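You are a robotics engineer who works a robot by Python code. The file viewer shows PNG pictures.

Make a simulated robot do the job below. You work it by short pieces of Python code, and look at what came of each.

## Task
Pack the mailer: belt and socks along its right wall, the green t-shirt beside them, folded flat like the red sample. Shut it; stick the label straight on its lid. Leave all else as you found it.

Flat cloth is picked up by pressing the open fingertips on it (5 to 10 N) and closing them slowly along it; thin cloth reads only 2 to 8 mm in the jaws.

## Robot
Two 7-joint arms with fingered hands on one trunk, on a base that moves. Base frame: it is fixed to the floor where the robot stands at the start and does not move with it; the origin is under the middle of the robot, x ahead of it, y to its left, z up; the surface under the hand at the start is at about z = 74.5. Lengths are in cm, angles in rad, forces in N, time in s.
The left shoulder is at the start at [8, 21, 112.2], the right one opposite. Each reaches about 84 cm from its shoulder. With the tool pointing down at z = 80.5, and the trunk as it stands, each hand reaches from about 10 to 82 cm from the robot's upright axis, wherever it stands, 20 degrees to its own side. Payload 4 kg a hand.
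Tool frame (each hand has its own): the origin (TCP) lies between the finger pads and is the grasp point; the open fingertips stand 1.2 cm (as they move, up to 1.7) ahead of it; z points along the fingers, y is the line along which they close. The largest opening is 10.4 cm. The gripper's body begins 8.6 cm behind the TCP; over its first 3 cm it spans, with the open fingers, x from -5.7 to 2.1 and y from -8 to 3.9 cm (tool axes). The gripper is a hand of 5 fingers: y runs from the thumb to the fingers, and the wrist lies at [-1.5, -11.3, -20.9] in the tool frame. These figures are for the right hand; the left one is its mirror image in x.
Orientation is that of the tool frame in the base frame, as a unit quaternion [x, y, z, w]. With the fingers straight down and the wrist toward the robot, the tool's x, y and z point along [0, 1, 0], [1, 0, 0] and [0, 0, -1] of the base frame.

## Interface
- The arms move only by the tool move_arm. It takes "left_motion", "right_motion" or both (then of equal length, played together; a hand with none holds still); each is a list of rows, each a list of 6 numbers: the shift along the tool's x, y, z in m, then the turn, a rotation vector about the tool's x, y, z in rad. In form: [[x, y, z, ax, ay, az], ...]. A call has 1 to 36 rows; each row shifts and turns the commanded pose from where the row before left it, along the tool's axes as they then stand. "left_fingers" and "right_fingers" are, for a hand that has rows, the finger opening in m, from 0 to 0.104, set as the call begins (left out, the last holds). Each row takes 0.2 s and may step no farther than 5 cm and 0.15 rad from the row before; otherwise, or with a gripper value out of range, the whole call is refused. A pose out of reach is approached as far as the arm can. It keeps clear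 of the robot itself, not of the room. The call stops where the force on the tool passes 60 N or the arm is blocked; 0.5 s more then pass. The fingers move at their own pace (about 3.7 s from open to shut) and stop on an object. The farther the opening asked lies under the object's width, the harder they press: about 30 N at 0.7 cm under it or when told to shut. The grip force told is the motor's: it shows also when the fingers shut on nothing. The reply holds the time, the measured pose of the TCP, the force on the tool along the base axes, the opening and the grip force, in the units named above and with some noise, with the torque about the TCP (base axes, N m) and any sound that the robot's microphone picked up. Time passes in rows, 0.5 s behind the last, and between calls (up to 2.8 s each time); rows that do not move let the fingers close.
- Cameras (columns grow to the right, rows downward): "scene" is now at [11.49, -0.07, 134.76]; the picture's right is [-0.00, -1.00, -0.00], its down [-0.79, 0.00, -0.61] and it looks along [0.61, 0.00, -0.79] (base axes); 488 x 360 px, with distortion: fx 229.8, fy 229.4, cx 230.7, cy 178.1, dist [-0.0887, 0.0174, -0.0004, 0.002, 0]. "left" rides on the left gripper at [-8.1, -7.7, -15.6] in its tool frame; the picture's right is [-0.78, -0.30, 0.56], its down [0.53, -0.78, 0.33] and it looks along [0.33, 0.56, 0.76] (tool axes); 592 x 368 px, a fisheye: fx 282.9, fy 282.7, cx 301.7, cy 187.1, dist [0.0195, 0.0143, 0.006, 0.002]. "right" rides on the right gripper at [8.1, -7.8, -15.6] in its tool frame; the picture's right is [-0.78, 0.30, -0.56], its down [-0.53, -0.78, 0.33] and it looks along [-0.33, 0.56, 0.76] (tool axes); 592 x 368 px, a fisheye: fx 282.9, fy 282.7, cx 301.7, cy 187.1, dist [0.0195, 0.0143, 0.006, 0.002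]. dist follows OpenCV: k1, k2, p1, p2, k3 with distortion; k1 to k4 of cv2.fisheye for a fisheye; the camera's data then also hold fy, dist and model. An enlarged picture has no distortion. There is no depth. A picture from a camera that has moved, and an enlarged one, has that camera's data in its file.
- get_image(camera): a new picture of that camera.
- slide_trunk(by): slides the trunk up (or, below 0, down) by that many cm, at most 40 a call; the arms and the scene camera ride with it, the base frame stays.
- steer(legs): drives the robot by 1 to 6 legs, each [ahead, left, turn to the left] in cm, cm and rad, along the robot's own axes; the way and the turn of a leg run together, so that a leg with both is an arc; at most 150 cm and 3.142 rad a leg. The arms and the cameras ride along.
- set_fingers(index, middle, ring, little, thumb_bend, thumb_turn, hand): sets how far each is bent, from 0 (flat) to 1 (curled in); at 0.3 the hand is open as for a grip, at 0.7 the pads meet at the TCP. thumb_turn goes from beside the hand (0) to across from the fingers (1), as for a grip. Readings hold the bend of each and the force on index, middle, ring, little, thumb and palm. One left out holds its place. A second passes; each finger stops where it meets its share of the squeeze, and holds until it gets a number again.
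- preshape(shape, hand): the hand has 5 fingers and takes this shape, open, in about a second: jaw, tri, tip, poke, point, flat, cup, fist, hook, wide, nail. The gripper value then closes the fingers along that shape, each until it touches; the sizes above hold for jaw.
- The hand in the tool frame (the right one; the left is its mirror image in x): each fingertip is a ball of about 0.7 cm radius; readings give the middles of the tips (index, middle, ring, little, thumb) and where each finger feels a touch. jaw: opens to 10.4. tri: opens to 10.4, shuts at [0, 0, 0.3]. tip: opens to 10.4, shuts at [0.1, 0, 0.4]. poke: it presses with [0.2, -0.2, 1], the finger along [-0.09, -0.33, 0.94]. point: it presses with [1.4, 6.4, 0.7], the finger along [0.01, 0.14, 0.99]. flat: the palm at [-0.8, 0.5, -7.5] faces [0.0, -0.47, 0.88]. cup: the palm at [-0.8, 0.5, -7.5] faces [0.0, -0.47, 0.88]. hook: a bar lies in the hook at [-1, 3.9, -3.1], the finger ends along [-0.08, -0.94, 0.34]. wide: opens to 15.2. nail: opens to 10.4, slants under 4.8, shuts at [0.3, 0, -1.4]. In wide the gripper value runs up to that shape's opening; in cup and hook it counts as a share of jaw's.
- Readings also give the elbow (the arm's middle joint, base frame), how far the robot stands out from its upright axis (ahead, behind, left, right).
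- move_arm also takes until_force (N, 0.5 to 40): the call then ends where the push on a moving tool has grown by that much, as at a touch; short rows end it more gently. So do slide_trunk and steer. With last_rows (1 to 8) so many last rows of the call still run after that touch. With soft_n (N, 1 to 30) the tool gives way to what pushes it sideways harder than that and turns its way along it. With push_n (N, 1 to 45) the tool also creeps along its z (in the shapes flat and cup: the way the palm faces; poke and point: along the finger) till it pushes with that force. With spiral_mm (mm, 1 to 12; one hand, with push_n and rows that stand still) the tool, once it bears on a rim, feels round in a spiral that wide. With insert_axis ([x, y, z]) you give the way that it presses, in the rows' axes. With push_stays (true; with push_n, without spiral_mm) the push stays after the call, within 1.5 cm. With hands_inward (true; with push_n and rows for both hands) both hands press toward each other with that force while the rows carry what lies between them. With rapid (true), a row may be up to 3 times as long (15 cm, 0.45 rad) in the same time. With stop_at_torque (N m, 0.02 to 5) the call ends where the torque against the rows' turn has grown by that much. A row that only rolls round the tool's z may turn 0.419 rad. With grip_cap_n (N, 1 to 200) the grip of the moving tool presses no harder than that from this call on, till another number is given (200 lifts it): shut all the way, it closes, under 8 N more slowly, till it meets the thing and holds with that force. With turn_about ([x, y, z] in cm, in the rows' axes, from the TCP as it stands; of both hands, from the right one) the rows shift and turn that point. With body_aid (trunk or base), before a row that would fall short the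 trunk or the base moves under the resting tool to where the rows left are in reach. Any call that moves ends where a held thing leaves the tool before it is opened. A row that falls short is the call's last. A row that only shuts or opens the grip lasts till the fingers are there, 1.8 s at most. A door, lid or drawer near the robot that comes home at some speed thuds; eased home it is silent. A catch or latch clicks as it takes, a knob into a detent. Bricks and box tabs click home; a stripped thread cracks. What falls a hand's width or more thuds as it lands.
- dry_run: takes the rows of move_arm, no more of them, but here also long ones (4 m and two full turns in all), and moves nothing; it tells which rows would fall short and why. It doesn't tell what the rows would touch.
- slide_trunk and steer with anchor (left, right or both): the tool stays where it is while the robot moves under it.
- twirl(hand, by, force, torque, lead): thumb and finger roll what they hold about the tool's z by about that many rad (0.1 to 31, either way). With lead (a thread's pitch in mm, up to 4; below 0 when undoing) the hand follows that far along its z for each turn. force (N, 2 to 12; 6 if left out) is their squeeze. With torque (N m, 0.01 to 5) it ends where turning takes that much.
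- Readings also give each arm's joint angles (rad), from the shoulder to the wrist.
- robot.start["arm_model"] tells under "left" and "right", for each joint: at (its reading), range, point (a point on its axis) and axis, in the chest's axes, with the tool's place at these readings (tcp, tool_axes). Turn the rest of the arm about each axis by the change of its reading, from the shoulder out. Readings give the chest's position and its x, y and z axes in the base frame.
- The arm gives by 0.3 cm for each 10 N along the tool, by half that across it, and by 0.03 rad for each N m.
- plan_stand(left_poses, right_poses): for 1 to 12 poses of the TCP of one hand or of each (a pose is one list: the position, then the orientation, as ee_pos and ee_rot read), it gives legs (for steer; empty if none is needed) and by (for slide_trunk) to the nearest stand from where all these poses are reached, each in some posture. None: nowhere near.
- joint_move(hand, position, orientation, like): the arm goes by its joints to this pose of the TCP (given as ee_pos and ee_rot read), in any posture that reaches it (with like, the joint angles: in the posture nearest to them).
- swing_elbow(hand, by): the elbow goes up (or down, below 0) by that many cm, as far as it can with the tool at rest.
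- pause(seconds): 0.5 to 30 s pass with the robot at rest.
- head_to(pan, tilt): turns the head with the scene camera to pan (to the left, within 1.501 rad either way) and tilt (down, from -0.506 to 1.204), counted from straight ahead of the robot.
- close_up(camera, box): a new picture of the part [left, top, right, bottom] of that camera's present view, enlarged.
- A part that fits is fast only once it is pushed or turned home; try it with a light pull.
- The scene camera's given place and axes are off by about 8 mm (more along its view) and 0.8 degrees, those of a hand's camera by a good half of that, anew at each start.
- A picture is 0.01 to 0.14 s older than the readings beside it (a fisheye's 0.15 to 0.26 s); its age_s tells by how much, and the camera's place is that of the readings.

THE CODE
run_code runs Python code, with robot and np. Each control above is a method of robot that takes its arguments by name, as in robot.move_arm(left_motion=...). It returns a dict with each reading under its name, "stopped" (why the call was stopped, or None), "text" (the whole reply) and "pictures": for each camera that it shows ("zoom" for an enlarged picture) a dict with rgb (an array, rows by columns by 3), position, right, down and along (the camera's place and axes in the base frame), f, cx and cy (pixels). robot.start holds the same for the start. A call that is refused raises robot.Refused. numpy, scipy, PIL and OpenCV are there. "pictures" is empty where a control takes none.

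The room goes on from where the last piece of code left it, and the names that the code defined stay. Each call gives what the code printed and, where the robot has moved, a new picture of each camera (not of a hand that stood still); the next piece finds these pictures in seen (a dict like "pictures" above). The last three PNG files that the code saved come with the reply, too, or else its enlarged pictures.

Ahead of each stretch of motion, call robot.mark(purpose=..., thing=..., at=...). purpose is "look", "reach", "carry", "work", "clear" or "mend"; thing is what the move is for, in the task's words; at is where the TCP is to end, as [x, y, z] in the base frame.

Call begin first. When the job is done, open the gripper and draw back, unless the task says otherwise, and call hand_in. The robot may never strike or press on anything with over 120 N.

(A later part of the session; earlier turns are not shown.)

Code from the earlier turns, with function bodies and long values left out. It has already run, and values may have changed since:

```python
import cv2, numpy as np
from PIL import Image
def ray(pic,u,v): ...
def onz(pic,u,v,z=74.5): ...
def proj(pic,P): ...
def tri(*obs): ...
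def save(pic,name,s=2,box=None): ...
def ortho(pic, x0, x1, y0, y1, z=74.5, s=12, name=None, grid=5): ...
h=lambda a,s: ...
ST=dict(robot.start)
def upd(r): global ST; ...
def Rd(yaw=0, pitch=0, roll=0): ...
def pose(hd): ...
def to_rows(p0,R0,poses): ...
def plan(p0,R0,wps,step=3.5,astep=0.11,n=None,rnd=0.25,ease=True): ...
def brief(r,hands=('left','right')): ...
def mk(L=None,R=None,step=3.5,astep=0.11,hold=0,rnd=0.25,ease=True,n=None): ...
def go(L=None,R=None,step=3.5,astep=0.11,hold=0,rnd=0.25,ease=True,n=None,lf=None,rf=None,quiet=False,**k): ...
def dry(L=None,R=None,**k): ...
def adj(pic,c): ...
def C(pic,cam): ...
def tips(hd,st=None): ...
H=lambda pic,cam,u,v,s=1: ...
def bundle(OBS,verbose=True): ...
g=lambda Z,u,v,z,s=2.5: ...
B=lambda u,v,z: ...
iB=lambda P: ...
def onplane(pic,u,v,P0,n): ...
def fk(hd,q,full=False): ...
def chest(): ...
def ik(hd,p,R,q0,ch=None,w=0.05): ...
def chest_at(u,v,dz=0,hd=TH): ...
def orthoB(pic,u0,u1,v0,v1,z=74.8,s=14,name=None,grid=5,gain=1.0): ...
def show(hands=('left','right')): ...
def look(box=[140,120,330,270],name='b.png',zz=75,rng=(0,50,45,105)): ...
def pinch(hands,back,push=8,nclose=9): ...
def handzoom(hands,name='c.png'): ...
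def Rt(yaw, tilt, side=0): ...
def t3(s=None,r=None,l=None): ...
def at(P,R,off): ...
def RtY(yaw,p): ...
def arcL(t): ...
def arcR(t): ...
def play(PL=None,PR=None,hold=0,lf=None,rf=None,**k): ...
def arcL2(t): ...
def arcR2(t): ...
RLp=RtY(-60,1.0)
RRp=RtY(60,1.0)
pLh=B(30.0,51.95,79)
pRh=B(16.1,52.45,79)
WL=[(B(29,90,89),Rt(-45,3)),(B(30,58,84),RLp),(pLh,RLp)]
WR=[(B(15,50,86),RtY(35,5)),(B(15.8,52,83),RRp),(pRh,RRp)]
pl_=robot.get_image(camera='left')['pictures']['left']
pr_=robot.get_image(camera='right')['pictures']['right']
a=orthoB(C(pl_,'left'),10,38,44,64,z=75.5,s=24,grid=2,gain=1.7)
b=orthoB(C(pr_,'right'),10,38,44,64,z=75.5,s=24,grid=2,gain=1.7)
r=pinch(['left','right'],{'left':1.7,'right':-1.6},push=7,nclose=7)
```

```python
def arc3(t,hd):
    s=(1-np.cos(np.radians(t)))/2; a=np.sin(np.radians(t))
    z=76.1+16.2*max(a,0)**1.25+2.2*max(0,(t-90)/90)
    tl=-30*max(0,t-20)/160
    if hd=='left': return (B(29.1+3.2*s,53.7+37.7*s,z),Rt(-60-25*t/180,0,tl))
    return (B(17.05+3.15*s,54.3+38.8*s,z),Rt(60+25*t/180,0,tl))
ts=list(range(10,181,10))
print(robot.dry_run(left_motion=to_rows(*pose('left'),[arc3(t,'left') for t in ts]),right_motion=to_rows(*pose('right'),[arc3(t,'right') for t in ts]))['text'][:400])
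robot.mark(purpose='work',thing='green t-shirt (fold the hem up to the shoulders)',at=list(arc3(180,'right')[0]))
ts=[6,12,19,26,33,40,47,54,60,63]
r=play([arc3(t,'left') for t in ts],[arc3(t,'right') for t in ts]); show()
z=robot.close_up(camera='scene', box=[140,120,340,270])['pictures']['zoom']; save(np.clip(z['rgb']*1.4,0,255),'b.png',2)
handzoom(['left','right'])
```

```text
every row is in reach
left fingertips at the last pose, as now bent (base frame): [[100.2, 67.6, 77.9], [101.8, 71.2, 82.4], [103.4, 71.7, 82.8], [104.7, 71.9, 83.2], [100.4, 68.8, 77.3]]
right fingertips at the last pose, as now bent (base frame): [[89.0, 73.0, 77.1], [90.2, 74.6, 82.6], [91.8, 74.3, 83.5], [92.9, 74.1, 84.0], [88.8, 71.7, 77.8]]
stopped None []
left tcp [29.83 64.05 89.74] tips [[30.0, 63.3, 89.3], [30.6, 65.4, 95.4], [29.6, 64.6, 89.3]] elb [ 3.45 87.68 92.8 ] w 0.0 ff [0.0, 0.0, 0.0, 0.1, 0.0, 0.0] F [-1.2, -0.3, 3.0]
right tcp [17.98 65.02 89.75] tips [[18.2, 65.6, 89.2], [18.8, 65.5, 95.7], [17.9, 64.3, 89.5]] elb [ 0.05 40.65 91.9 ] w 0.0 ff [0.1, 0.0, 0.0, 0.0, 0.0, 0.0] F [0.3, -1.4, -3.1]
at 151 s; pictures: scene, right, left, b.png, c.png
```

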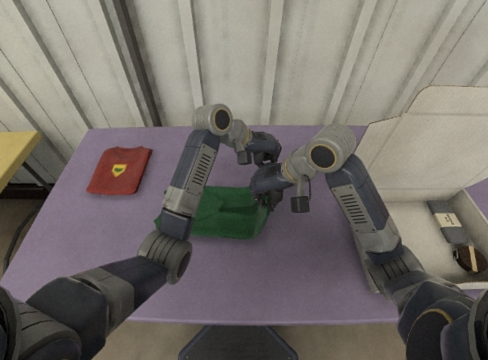

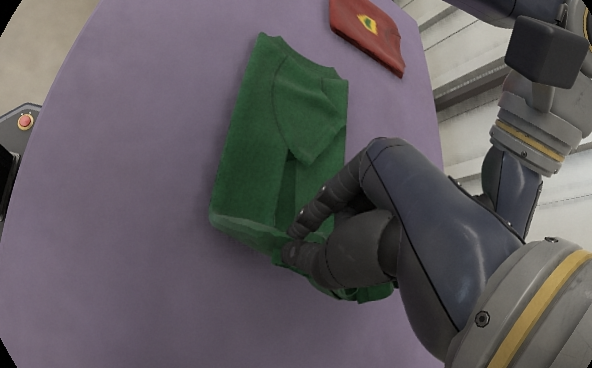

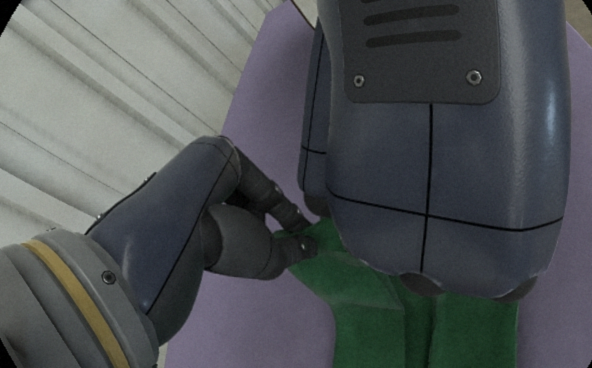

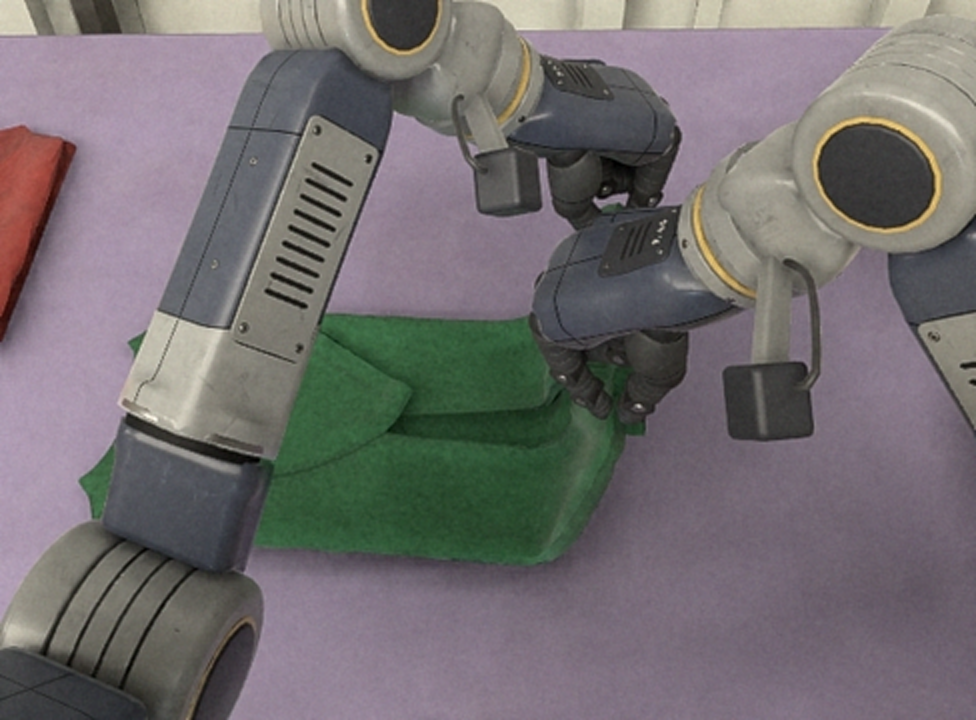

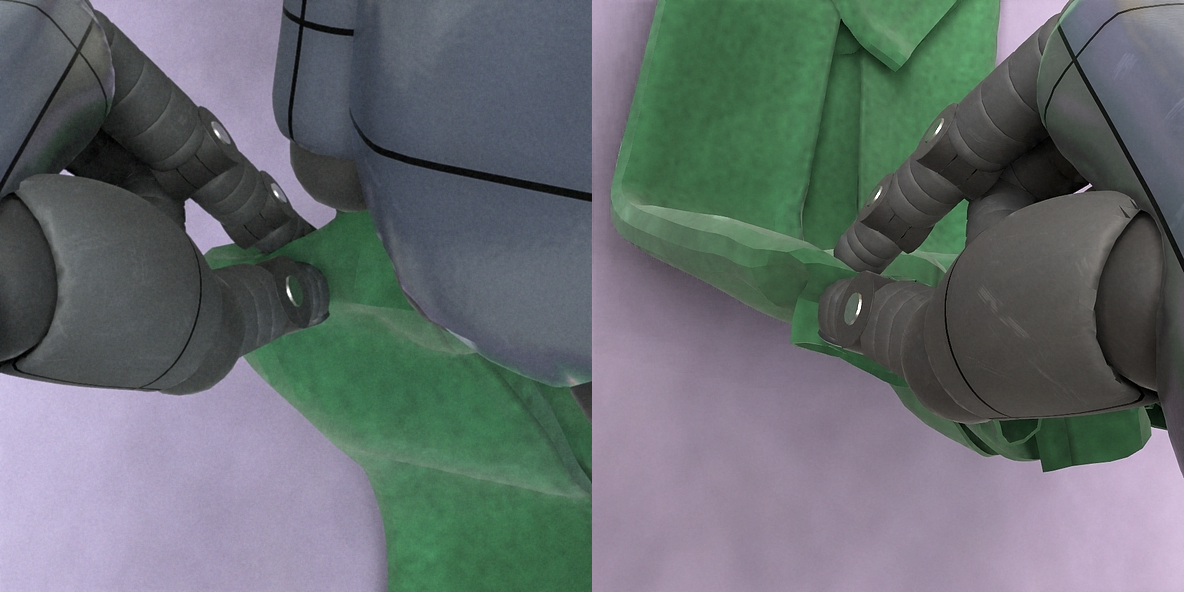

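```python
ts=[67,74,82,90,98,106,114,122,130,138,146,154,162,169,173]
r=play([arc3(t,'left') for t in ts],[arc3(t,'right') for t in ts]); show()
Zs=look(box=[110,140,300,270],rng=(5,42,60,110))
handzoom(['left','right'])
```

```text
stopped None []
left tcp [32.51 91.26 79.19] tips [[32.5, 90.4, 79.1], [33.4, 94.3, 84.1], [32.4, 91.6, 78.5]] elb [ 4.85 99.84 94.1 ] w 0.0 ff [0.0, 0.0, 0.1, 0.1, 0.0, 0.0] F [-4.0, 0.6, 1.2]
right tcp [20.07 92.97 79.19] tips [[20.1, 93.3, 78.5], [20.9, 95.7, 84.5], [19.9, 92.2, 79.3]] elb [  8.01  65.24 102.3 ] w 0.0 ff [0.0, 0.1, 0.0, 0.1, 0.0, 0.0] F [-0.1, -0.8, 0.5]
at 155 s; pictures: scene, right, left, b.png, a.png, c.png
```

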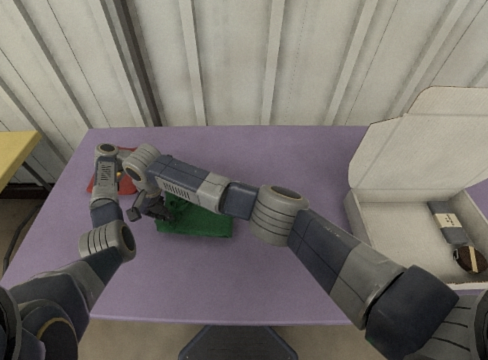

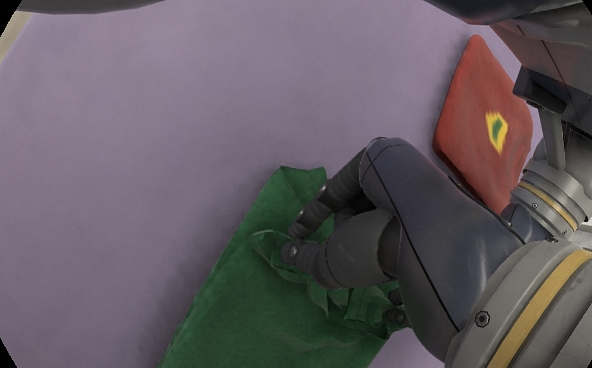

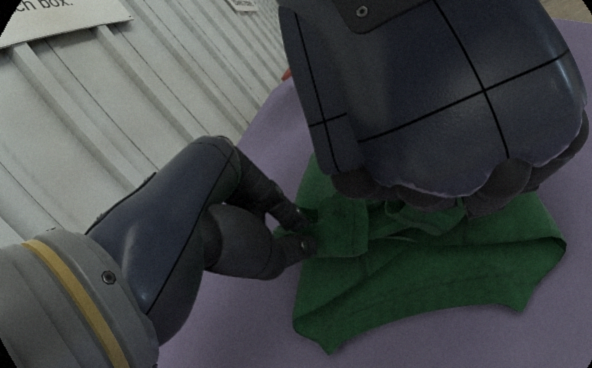

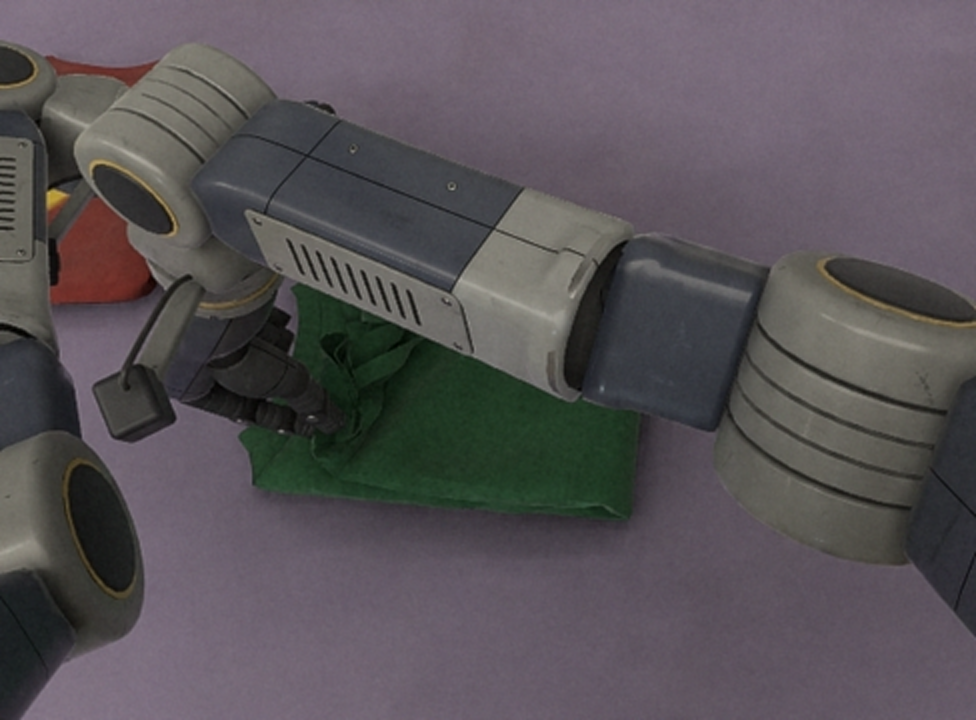

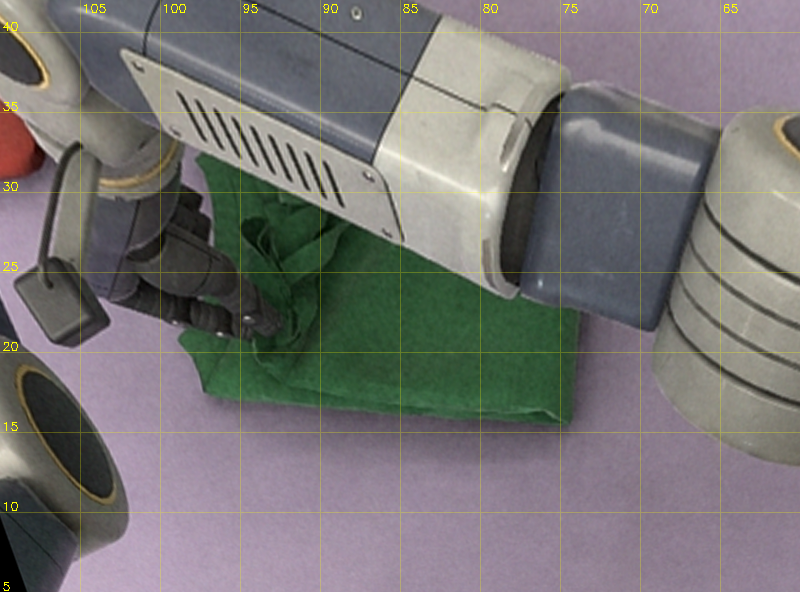

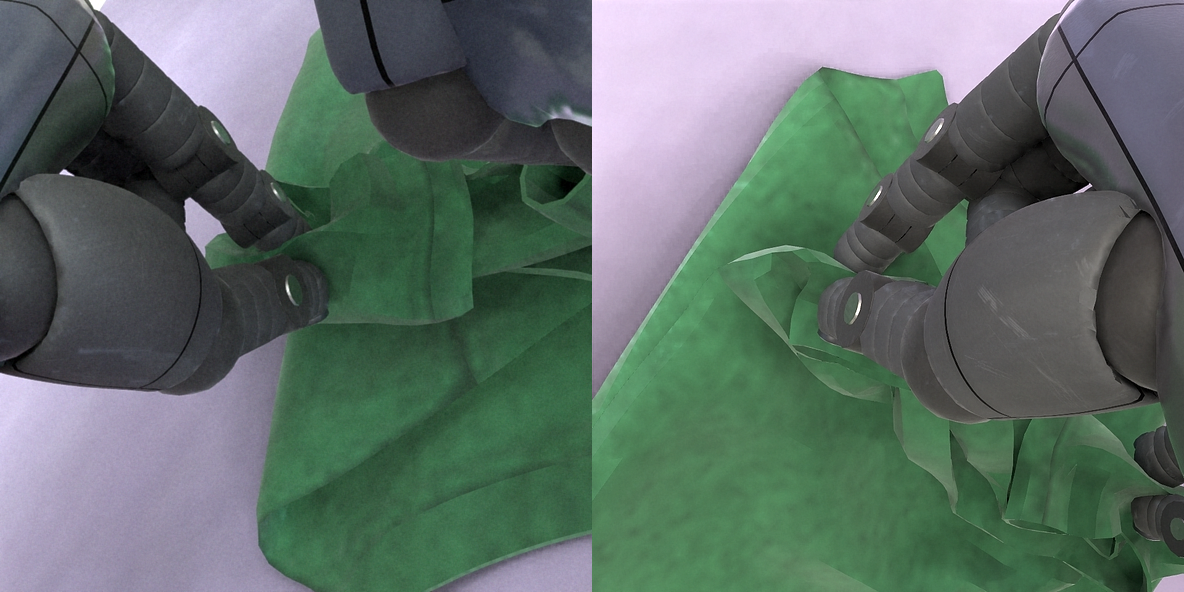

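```python
r=go(L=[(B(32.6,91.3,77.9),Rt(-85,0,-29))],R=[(B(20.0,93.0,77.9),Rt(85,0,-29))],step=0.8,quiet=True)
robot.mark(purpose='clear',thing='green t-shirt (hem corners)',at=list(B(12,70,92)))
r=go(L=[(B(32.6,91.9,78.1),Rt(-85,0,-24))],R=[(B(20.0,93.6,78.1),Rt(85,0,-24))],lf=2.4,rf=2.4,n=2,hold=1,quiet=True)
WL=[(B(33,94.3,77.5),Rt(-85,0,-6)),(B(33.4,98.8,77.2),Rt(-85,0,4)),(B(33.4,100,81),Rt(-85,0,4))]
WR=[(B(19.8,96,77.5),Rt(85,0,-6)),(B(19.6,100.5,77.2),Rt(85,0,4)),(B(19.5,101.3,81),Rt(85,0,4))]
r=go(L=WL,R=WR,step=1.5,astep=0.1,rnd=0.12,quiet=True); print(r['stopped'])
WL=[(B(32,103,88),Rt(-85,0,0)),(B(29,106,90),Rt(-80,0,0))]; WR=[(B(17,92,88),Rt(70,0,0)),(B(12,66,90),Rt(35,6,0))]
r=go(L=WL,R=WR,quiet=True); print(r['stopped']); show()
Zs=look(box=[140,170,250,255],rng=(8,42,66,108),zz=76)
zl=robot.close_up(camera='left', box=[280,40,560,300])['pictures']['zoom']; save(np.clip(zl['rgb']*1.7,0,255),'c.png',1.6)
```

```text
None
None
left tcp [ 28.94 105.9   89.97] tips [[29.3, 104.0, 89.7], [29.8, 106.5, 94.7], [28.6, 108.0, 89.7]] elb [  3.21 108.49  97.  ] w 2.75 ff [0.0, 0.1, 0.0, 0.0, 0.0, 0.0] F [-2.8, -1.0, 0.9]
right tcp [11.95 65.98 89.88] tips [[13.6, 67.1, 89.6], [11.5, 65.1, 94.6], [10.4, 64.7, 89.4]] elb [-12.96  47.49  85.5 ] w 2.49 ff [0.0, 0.0, 0.0, 0.1, 0.0, 0.1] F [1.2, -0.6, -2.1]
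at 163 s; pictures: scene, right, left, b.png, a.png, c.png
```

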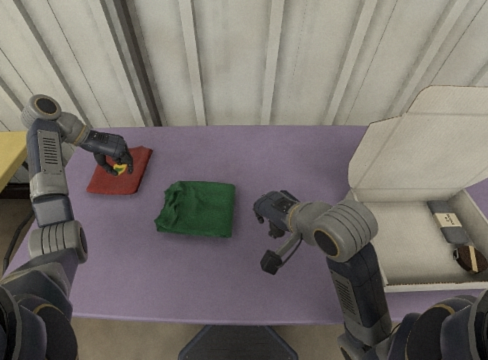

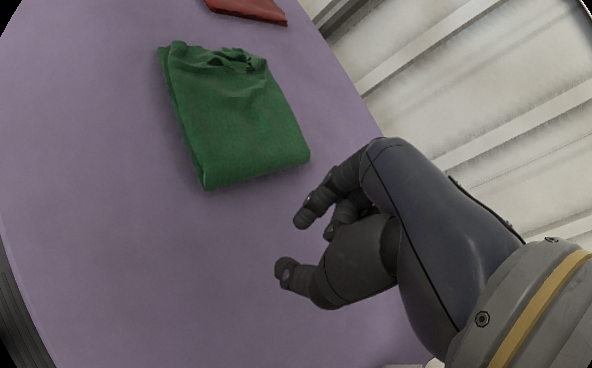

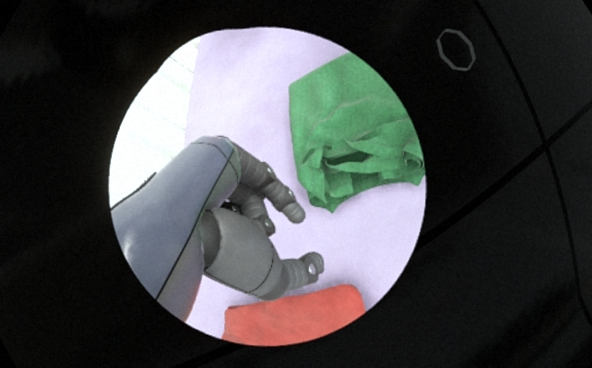

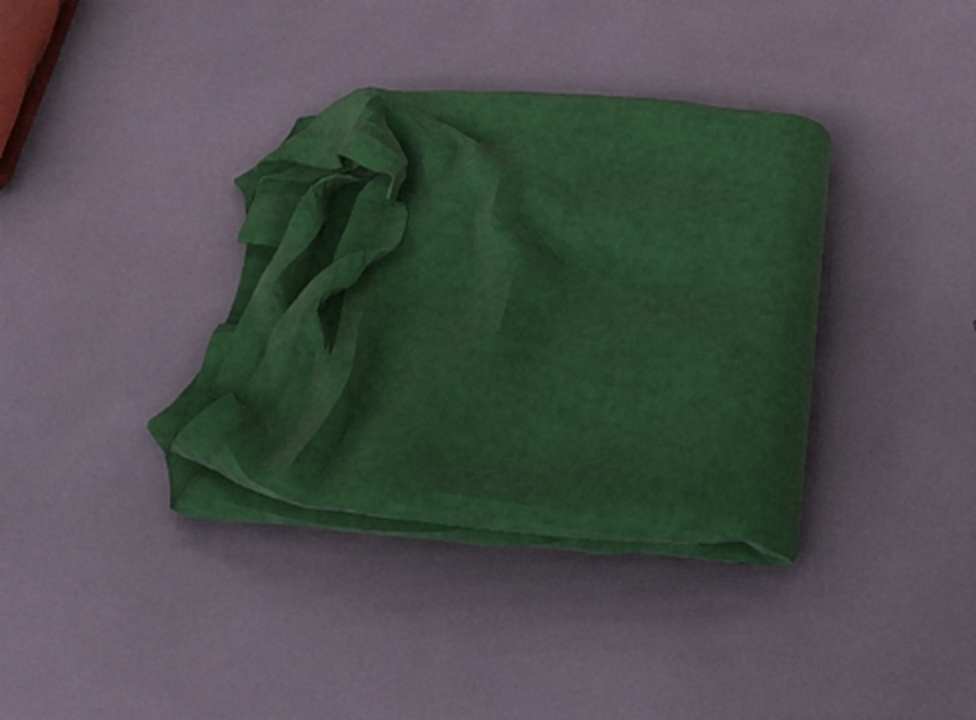

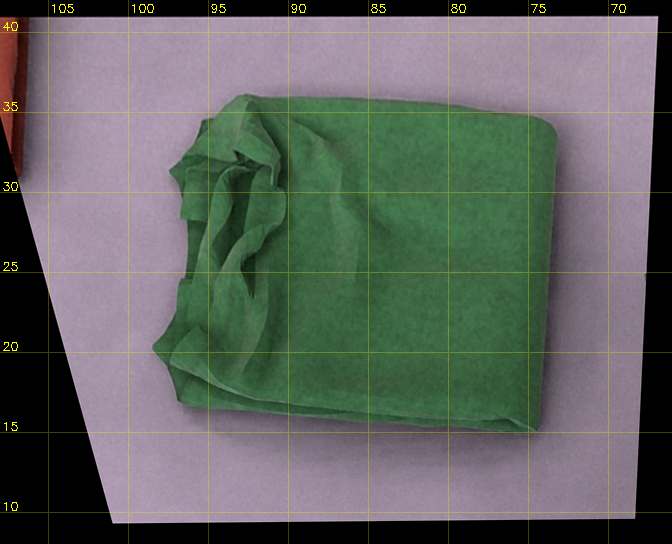

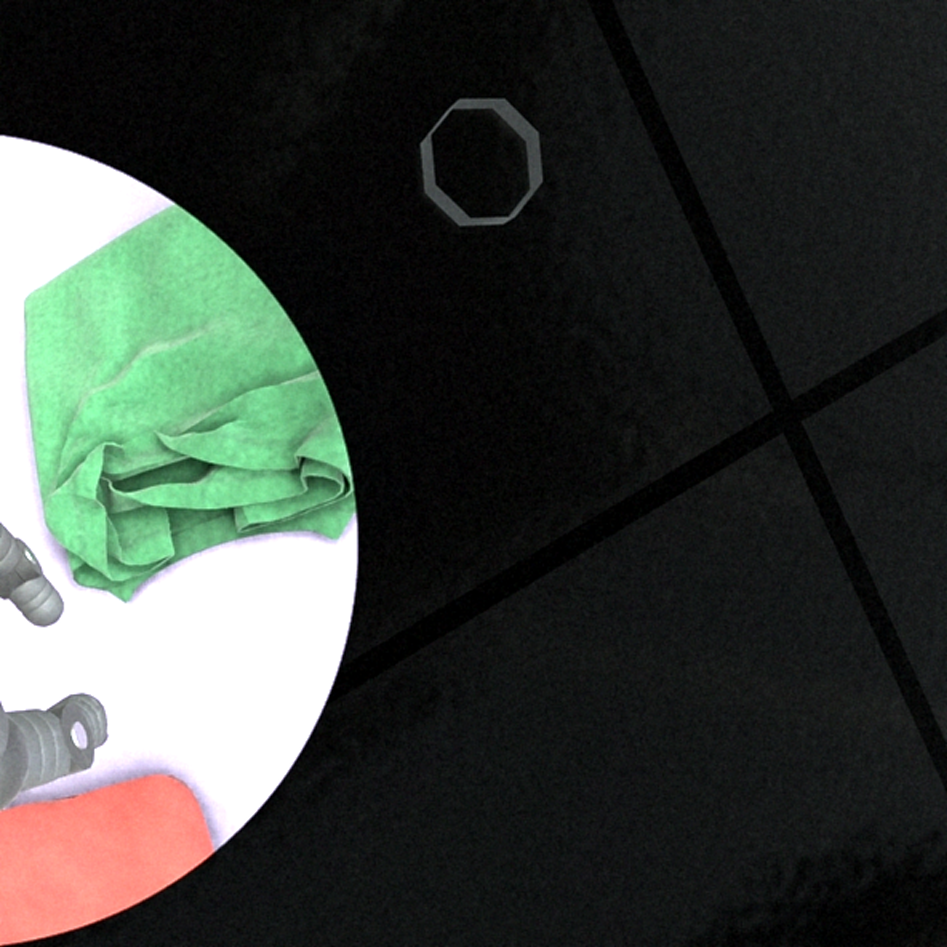

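```python
S16=dict(seen); R16=C(S16['right'],'right'); L16=C(S16['left'],'left')
zr=robot.close_up(camera='right', box=[145,20,325,200])['pictures']['zoom']; save(np.clip(zr['rgb']*1.5,0,255),'a.png',2)
zl=robot.close_up(camera='left', box=[285,90,430,230])['pictures']['zoom']; save(np.clip(zl['rgb']*1.0,0,255),'c.png',2)
zs=robot.close_up(camera='scene', box=[148,175,223,243])['pictures']['zoom']; save(np.clip(zs['rgb']*1.7,0,255),'b.png',2.5)
print(ST['left_joint angles'],ST['right_joint angles'])
```

```text
[0.637, 0.986, -0.307, 1.049, 0.986, -2.012, -1.445] [0.668, 0.182, -1.096, 2.384, 0.197, -1.714, -0.038]
at 163 s; pictures: a.png, c.png, b.png
```

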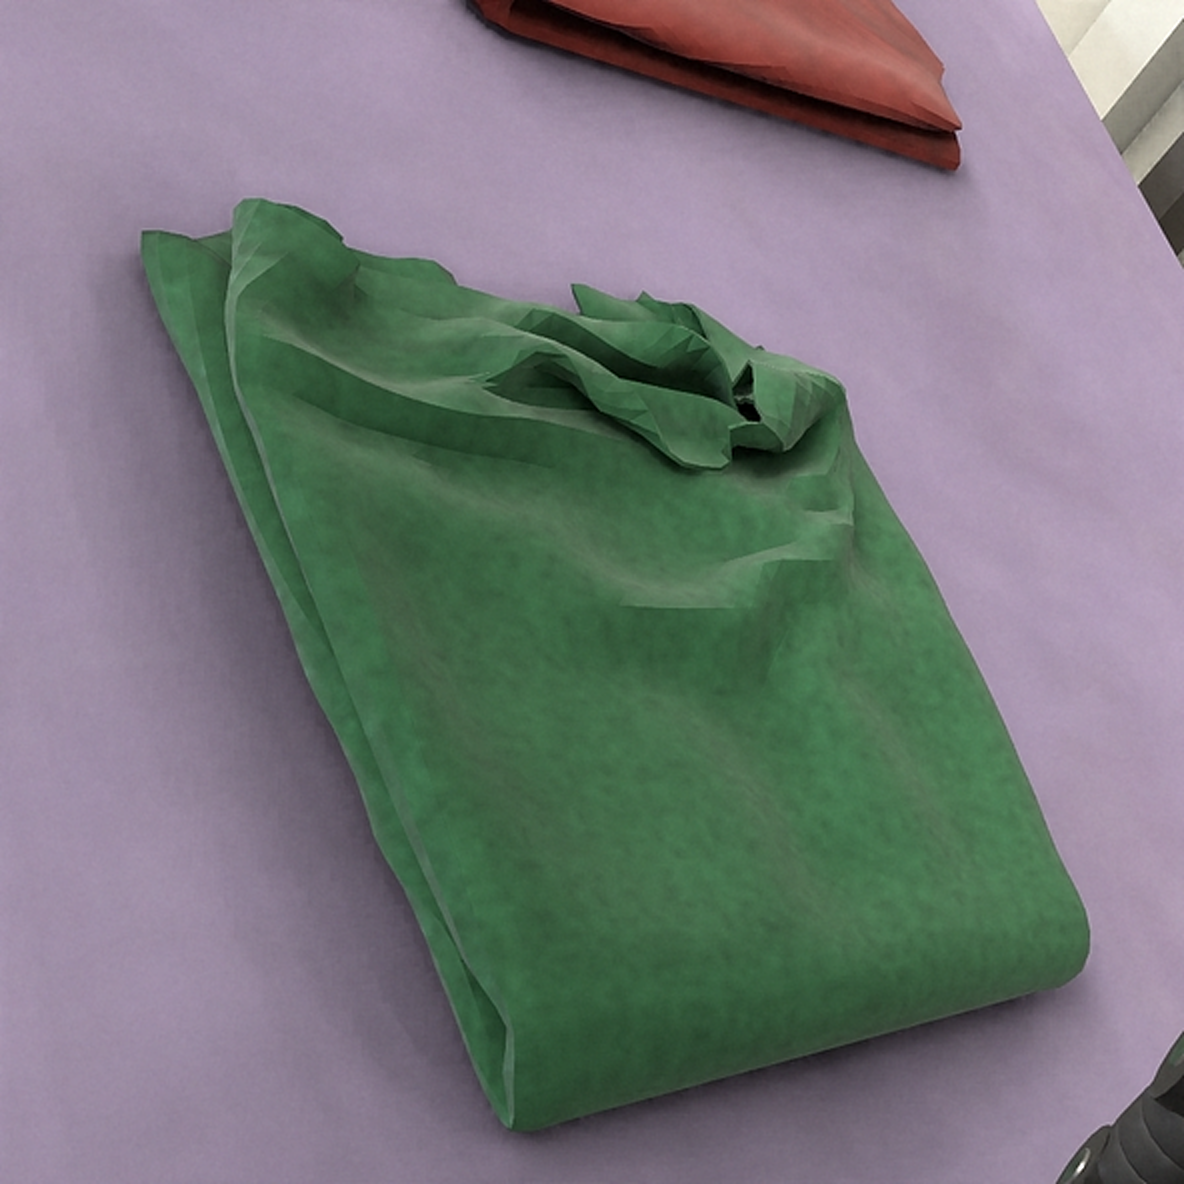

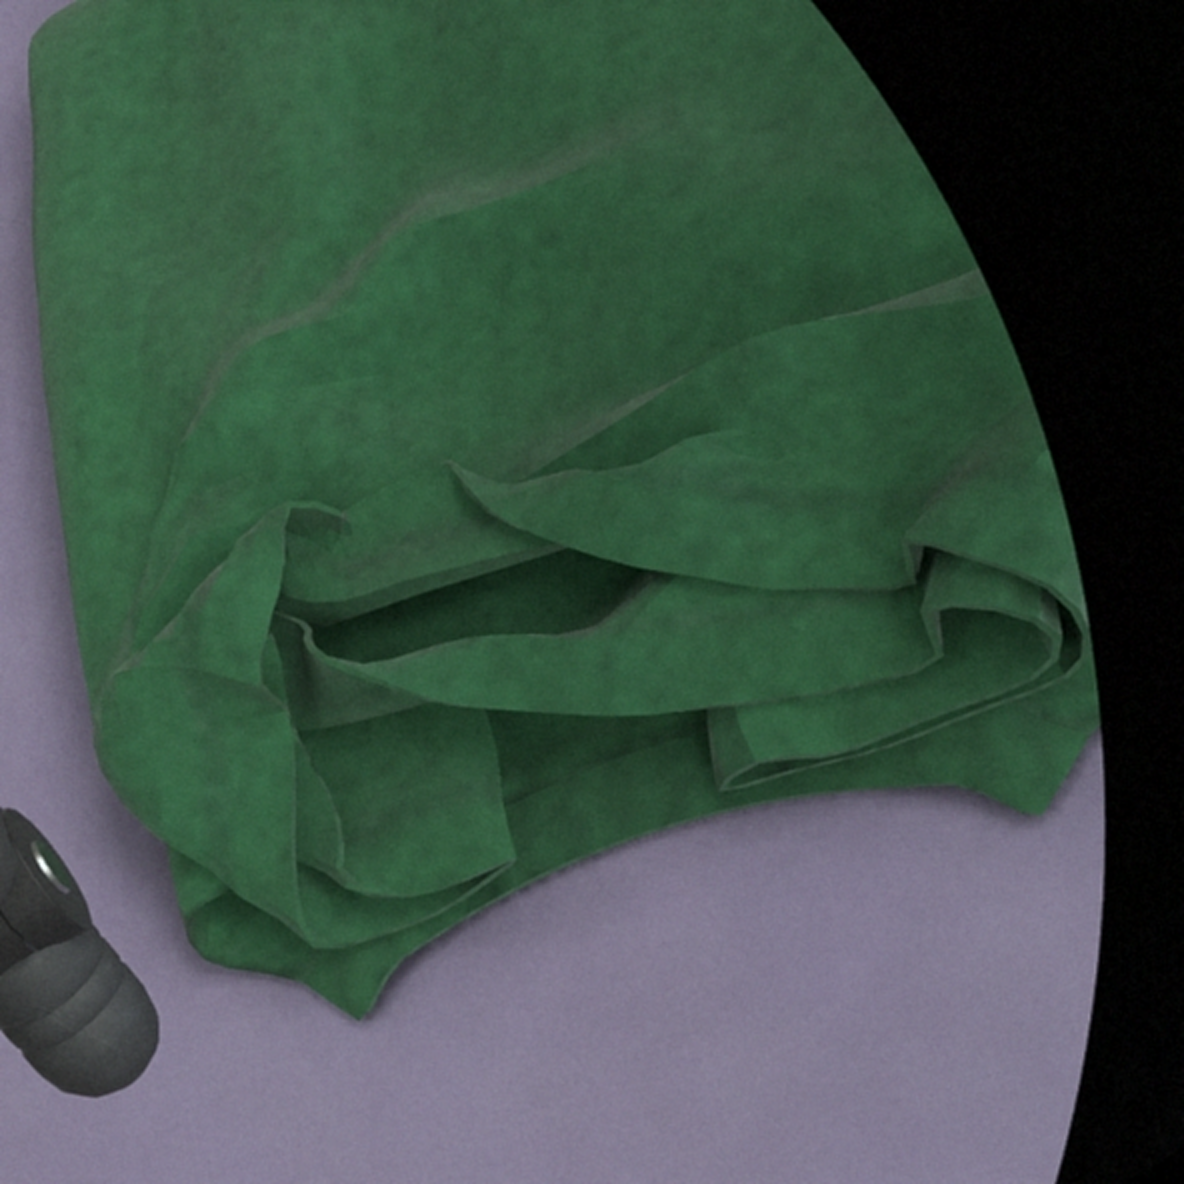

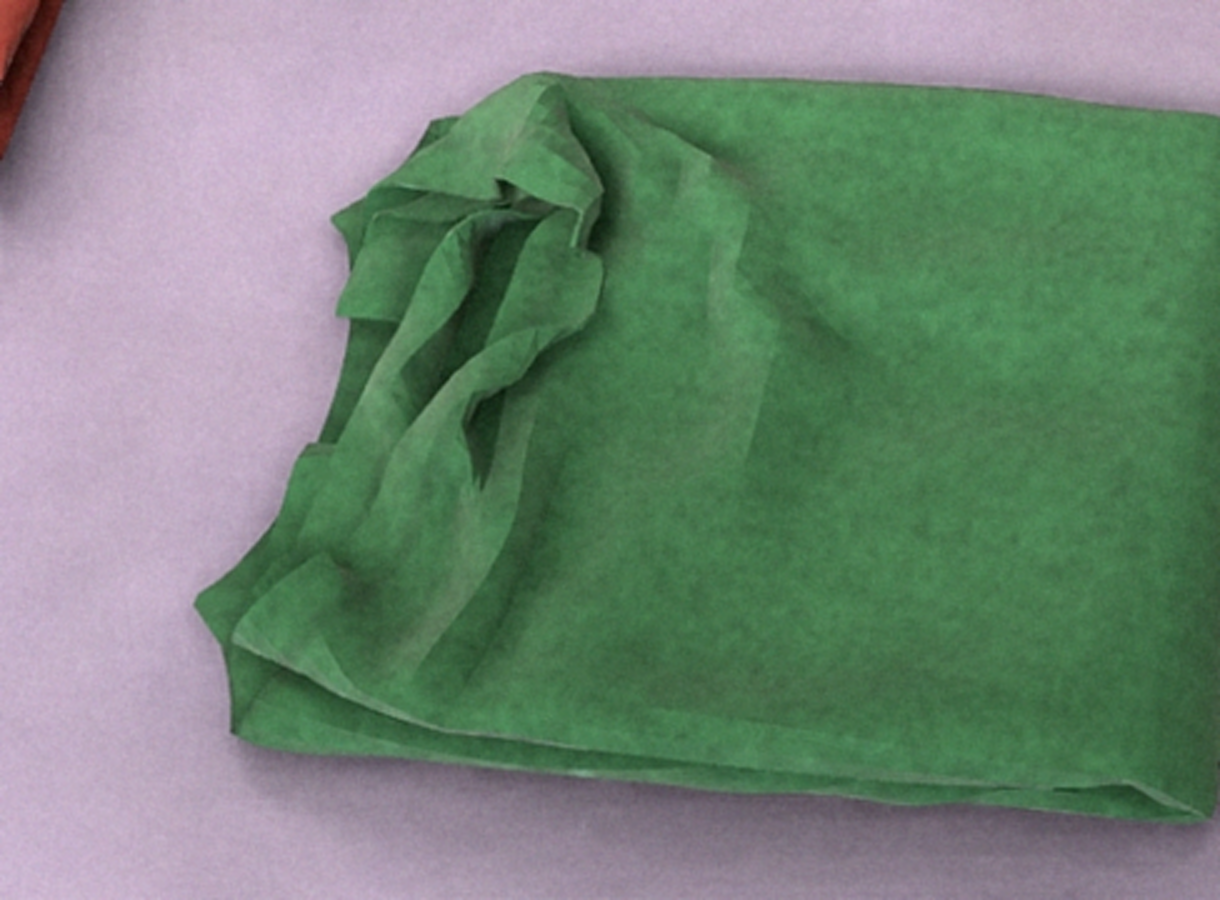

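```python
ZS,ZR,ZL=C(zs,'scene'),C(zr,'right'),C(zl,'left')
def t3(s=None,r=None,l=None):
    o=[]
    if s: o.append((ZS,h(s[0],2.5),h(s[1],2.5)))
    if r: o.append((ZR,h(r[0],2),h(r[1],2)))
    if l: o.append((ZL,h(l[0],2),h(l[1],2)))
    P,e=tri(*o); return iB(P),e
print('curl tip',t3((602,192),(790,447),(290,508)))
print('curl tip2',t3((603,268),(722,465),None))
print('curl mid',t3((535,332),(603,405),(450,463)))
print('far flap corner',t3((337,316),(573,285),(514,860)))
print('near hem corner',t3((234,637),(245,200),(1082,650)))
print('near ridge',t3((327,555),(343,238),(910,545)))
print('far top',t3((548,75),(840,385),(100,720)))
print('wrinkle',t3((712,158),(850,520),(245,340)))
print('fold near top',t3((1130,782),(510,1025)),'fold near bot',t3((1210,820),(512,1130)))
print('shN',t3((232,735),(143,233)),'colF',t3((332,219),None,(360,1019)),'colN',t3((195,603),None,(1040,815)),'shF',t3((432,121),None,(192,940)))
print('sample corner',iB(onz(ZR,h(957,2),h(170,2),74.5)),[iB(onz(ZR,h(960,2),h(127,2),z)) for z in (76,77,78)])
```

```text
curl tip (array([30.83, 89.93, 77.88]), [0.06, 0.37, 0.35])
curl tip2 (array([29.03, 89.76, 77.26]), [0.09, 0.09])
curl mid (array([26.88, 91.21, 77.54]), [0.07, 0.8, 0.78])
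far flap corner (array([28.99, 96.98, 75.41]), [0.24, 0.13, 0.12])
near hem corner (array([19.84, 97.6 , 75.86]), [0.37, 0.26, 0.15])
near ridge (array([21.23, 95.54, 77.05]), [0.35, 0.31, 0.26])
far top (array([35.  , 92.22, 77.6 ]), [0.24, 0.16, 0.13])
wrinkle (array([30.65, 86.91, 78.96]), [0.39, 0.24, 0.51])
fold near top (array([15.36, 76.16, 77.38]), [0.06, 0.06]) fold near bot (array([15.1 , 74.41, 75.99]), [0.07, 0.07])
shN (array([17.45, 97.13, 75.23]), [0.17, 0.17]) colF (array([32.81, 98.11, 74.13]), [0.18, 0.18]) colN (array([21.35, 99.15, 74.17]), [0.15, 0.15]) shF (array([35.42, 95.74, 74.92]), [0.12, 0.12])
sample corner [ 53.26 106.47  74.5 ] [array([ 52.41, 106.91,  76.  ]), array([ 50.53, 105.55,  77.  ]), array([ 48.65, 104.18,  78.  ])]
at 163 s; pictures: none, as the robot has not moved
```

```python
def camgap(hd,q):
    P,M,pts=fk(hd,q,True); cam=P+M@np.array([8.1 if hd=='right' else -8.1,-7.8,-15.6])
    a,b=pts[4],pts[5]; t=np.clip((cam-a)@(b-a)/((b-a)@(b-a)),0,1); return float(np.linalg.norm(cam-(a+t*(b-a))))
print('gap now',camgap('left',np.array(ST['left_joint angles'])),camgap('right',np.array(ST['right_joint angles'])))
Rk=RtY(30,15); offT=np.array([0,-4.25,0.33])
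robot.mark(purpose='work',thing='green t-shirt (smooth the hem)',at=list(at(B(29.7,99,76.3),Rk,offT)))
WR=[(at(B(28,84,84),Rk,offT),Rk),(at(B(29.5,87.6,79.5),Rk,offT),Rk),(at(B(29.6,88.2,76.7),Rk,offT),Rk)]
WL=[(B(20,112,91),Rt(-45,8)),(B(10,110,92),Rt(-20,15))]
dry(L=WL,R=WR)
r=go(L=WL,R=WR,rf=7,step=3,rnd=0.18,quiet=True); print(r['stopped']); show()
handzoom(['right'])
```

```text
gap now 1.8830046985292639 11.42231696676079
every row is in reach
left fingertips at the last pose, as now bent (base frame): [[84.0, 90.1, 92.2], [81.4, 92.4, 96.5], [81.7, 93.9, 97.3], [82.1, 95.1, 98.1], [80.9, 92.2, 91.2]]
right fingertips at the last pose, as now bent (base frame): [[102.8, 67.6, 78.3], [99.7, 65.8, 82.6], [99.7, 64.0, 83.4], [99.8, 62.8, 84.0], [99.2, 66.5, 77.4]]
None
left tcp [  9.96 110.04  91.93] tips [[11.8, 109.4, 92.1], [8.6, 111.1, 96.4], [8.1, 110.8, 91.1]] elb [-15.57  99.69  85.8 ] w 2.75 ff [0.0, 0.0, 0.0, 0.0, 0.0, 0.0] F [-2.1, -0.5, 1.5]
right tcp [33.16 90.17 78.14] tips [[36.8, 92.3, 78.8], [32.1, 88.7, 82.6], [29.6, 88.1, 76.8]] elb [ 4.55 54.59 93.  ] w 6.67 ff [0.1, 0.1, 0.0, 0.0, 0.0, 0.0] F [1.1, 0.2, -1.9]
at 167 s; pictures: scene, right, left, c.png
```

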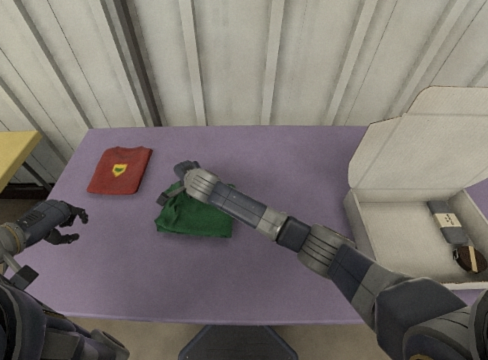

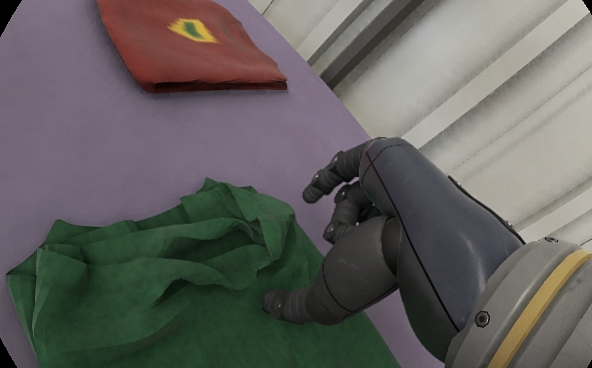

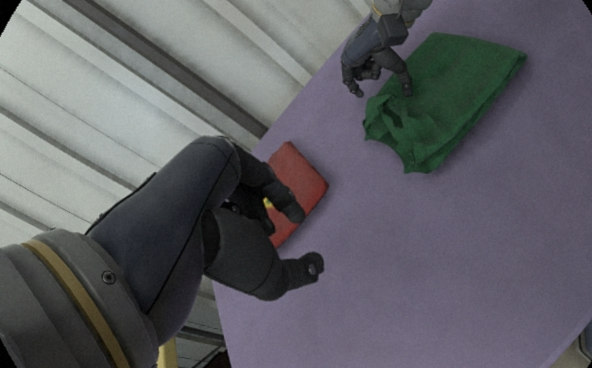

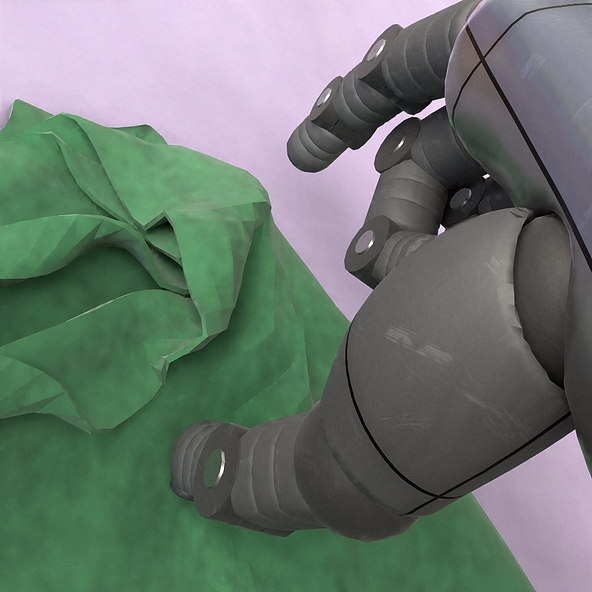

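```python
WR=[(at(B(29.9,91,76.5),Rk,offT),Rk),(at(B(30.2,98.5,76.5),Rk,offT),Rk),(at(B(30.2,100,79.5),Rk,offT),Rk)]
r=go(R=WR,step=1.4,rnd=0.12,quiet=True); print(r['stopped'])
r=go(R=[(B(30,95,86),RtY(15,8)),(B(25,80,88),RtY(-12,2))],quiet=True); show(['right'])
zl=robot.close_up(camera='left', box=[350,20,540,190])['pictures']['zoom']; save(np.clip(zl['rgb']*1.6,0,255),'c.png',1.8)
Zs=look(box=[140,170,250,255],rng=(8,42,66,108),zz=76)
```

```text
None
right tcp [24.95 80.   87.96] tips [[29.1, 79.2, 87.7], [24.2, 79.4, 92.7], [20.7, 80.9, 87.5]] elb [ 4.82 56.18 93.5 ] w 6.67 ff [0.0, 0.0, 0.0, 0.0, 0.0, 0.1] F [0.3, 0.1, -0.5]
at 172 s; pictures: scene, right, c.png, b.png, a.png
```

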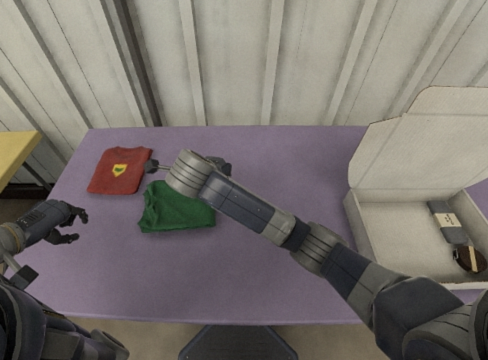

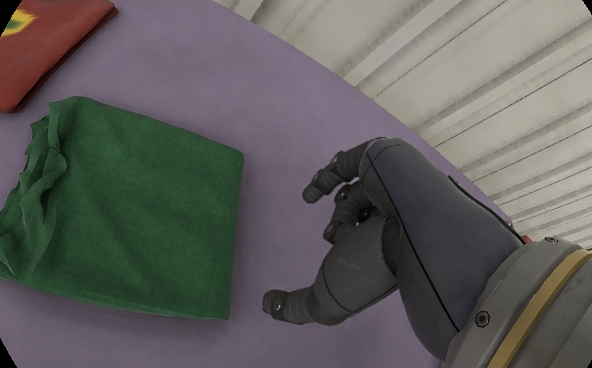

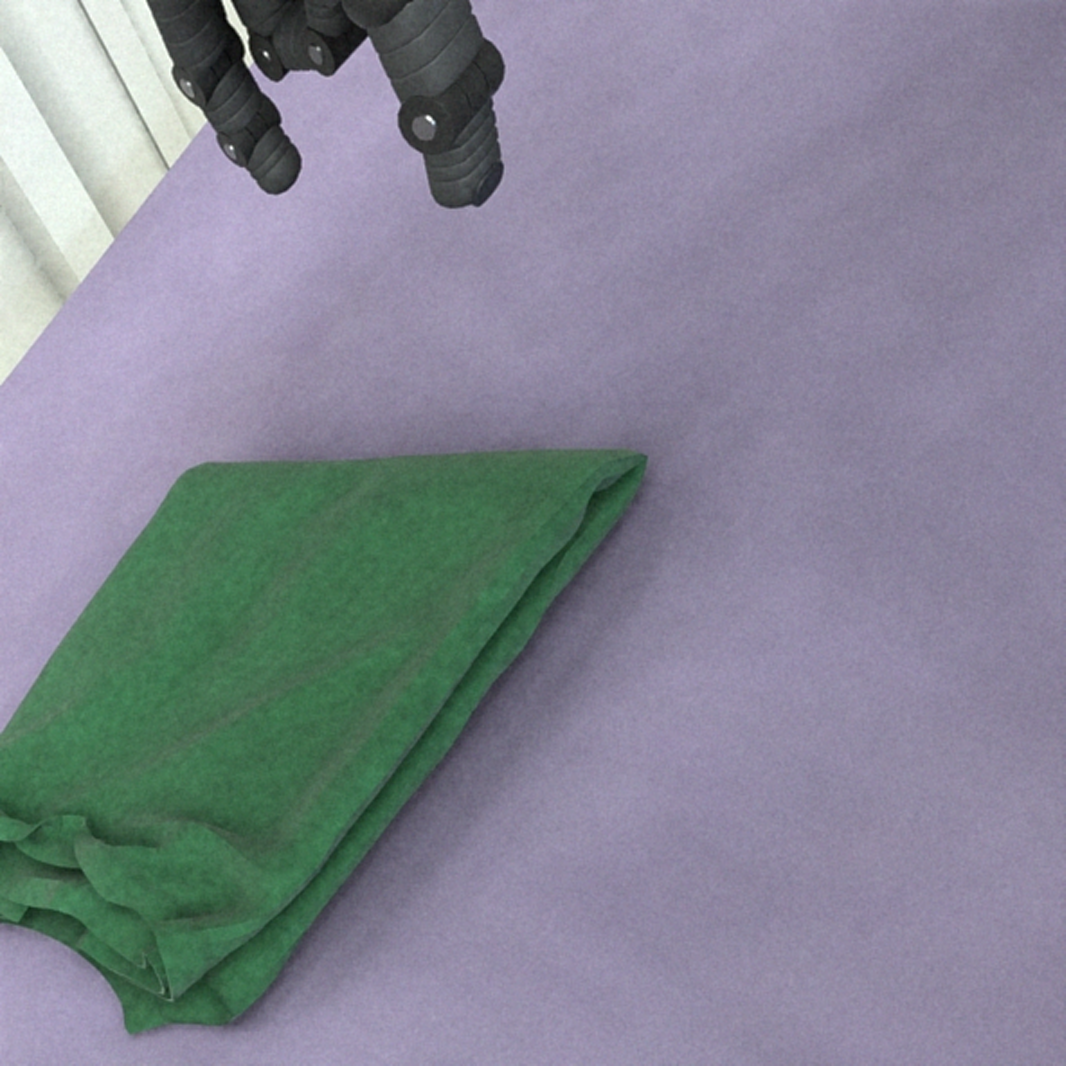

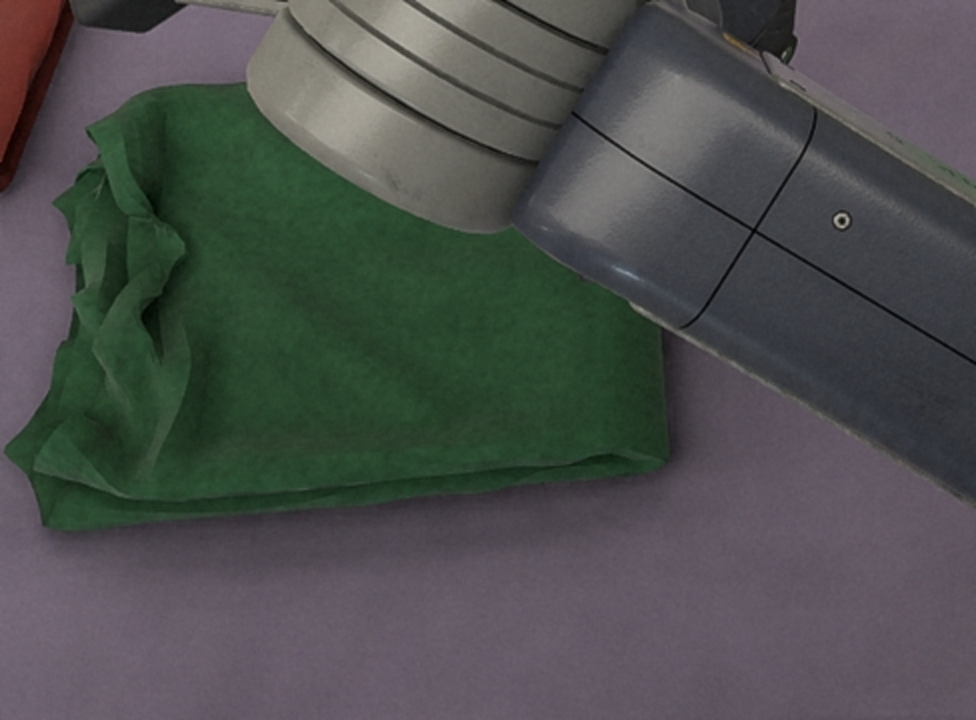

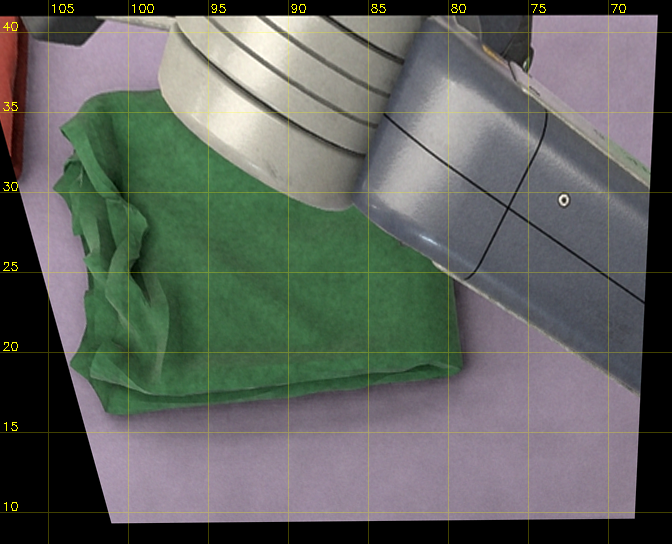

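```python
S17=dict(seen)
im=orthoB(C(S17['right'],'right'),10,45,72,110,z=76.3,s=18,grid=2.5,gain=1.6,name='c.png')
robot.mark(purpose='work',thing='green t-shirt (turn the packet, open end to the table edge)',at=list(B(27,72.5,76.2)))
r=upd(robot.preshape(shape='jaw',hand='right'))
Ra=RtY(-8,0.8)
r=go(R=[(B(27.3,87,82),Ra),(B(27.6,88.3,77.2),Ra)],step=2.4,quiet=True)
r=upd(robot.move_arm(right_motion=[[0]*6]*6,push_n=6)); show(['right'])
```

```text
right tcp [27.67 88.3  76.38] tips [[33.8, 88.1, 76.3], [33.3, 86.4, 76.1], [21.7, 89.2, 76.2]] elb [ 4.16 60.74 94.3 ] w 9.83 ff [0.1, 0.0, 0.0, 0.1, 0.0, 0.0] F [-0.9, -0.6, 5.3]
at 177 s; pictures: scene, right, c.png
```

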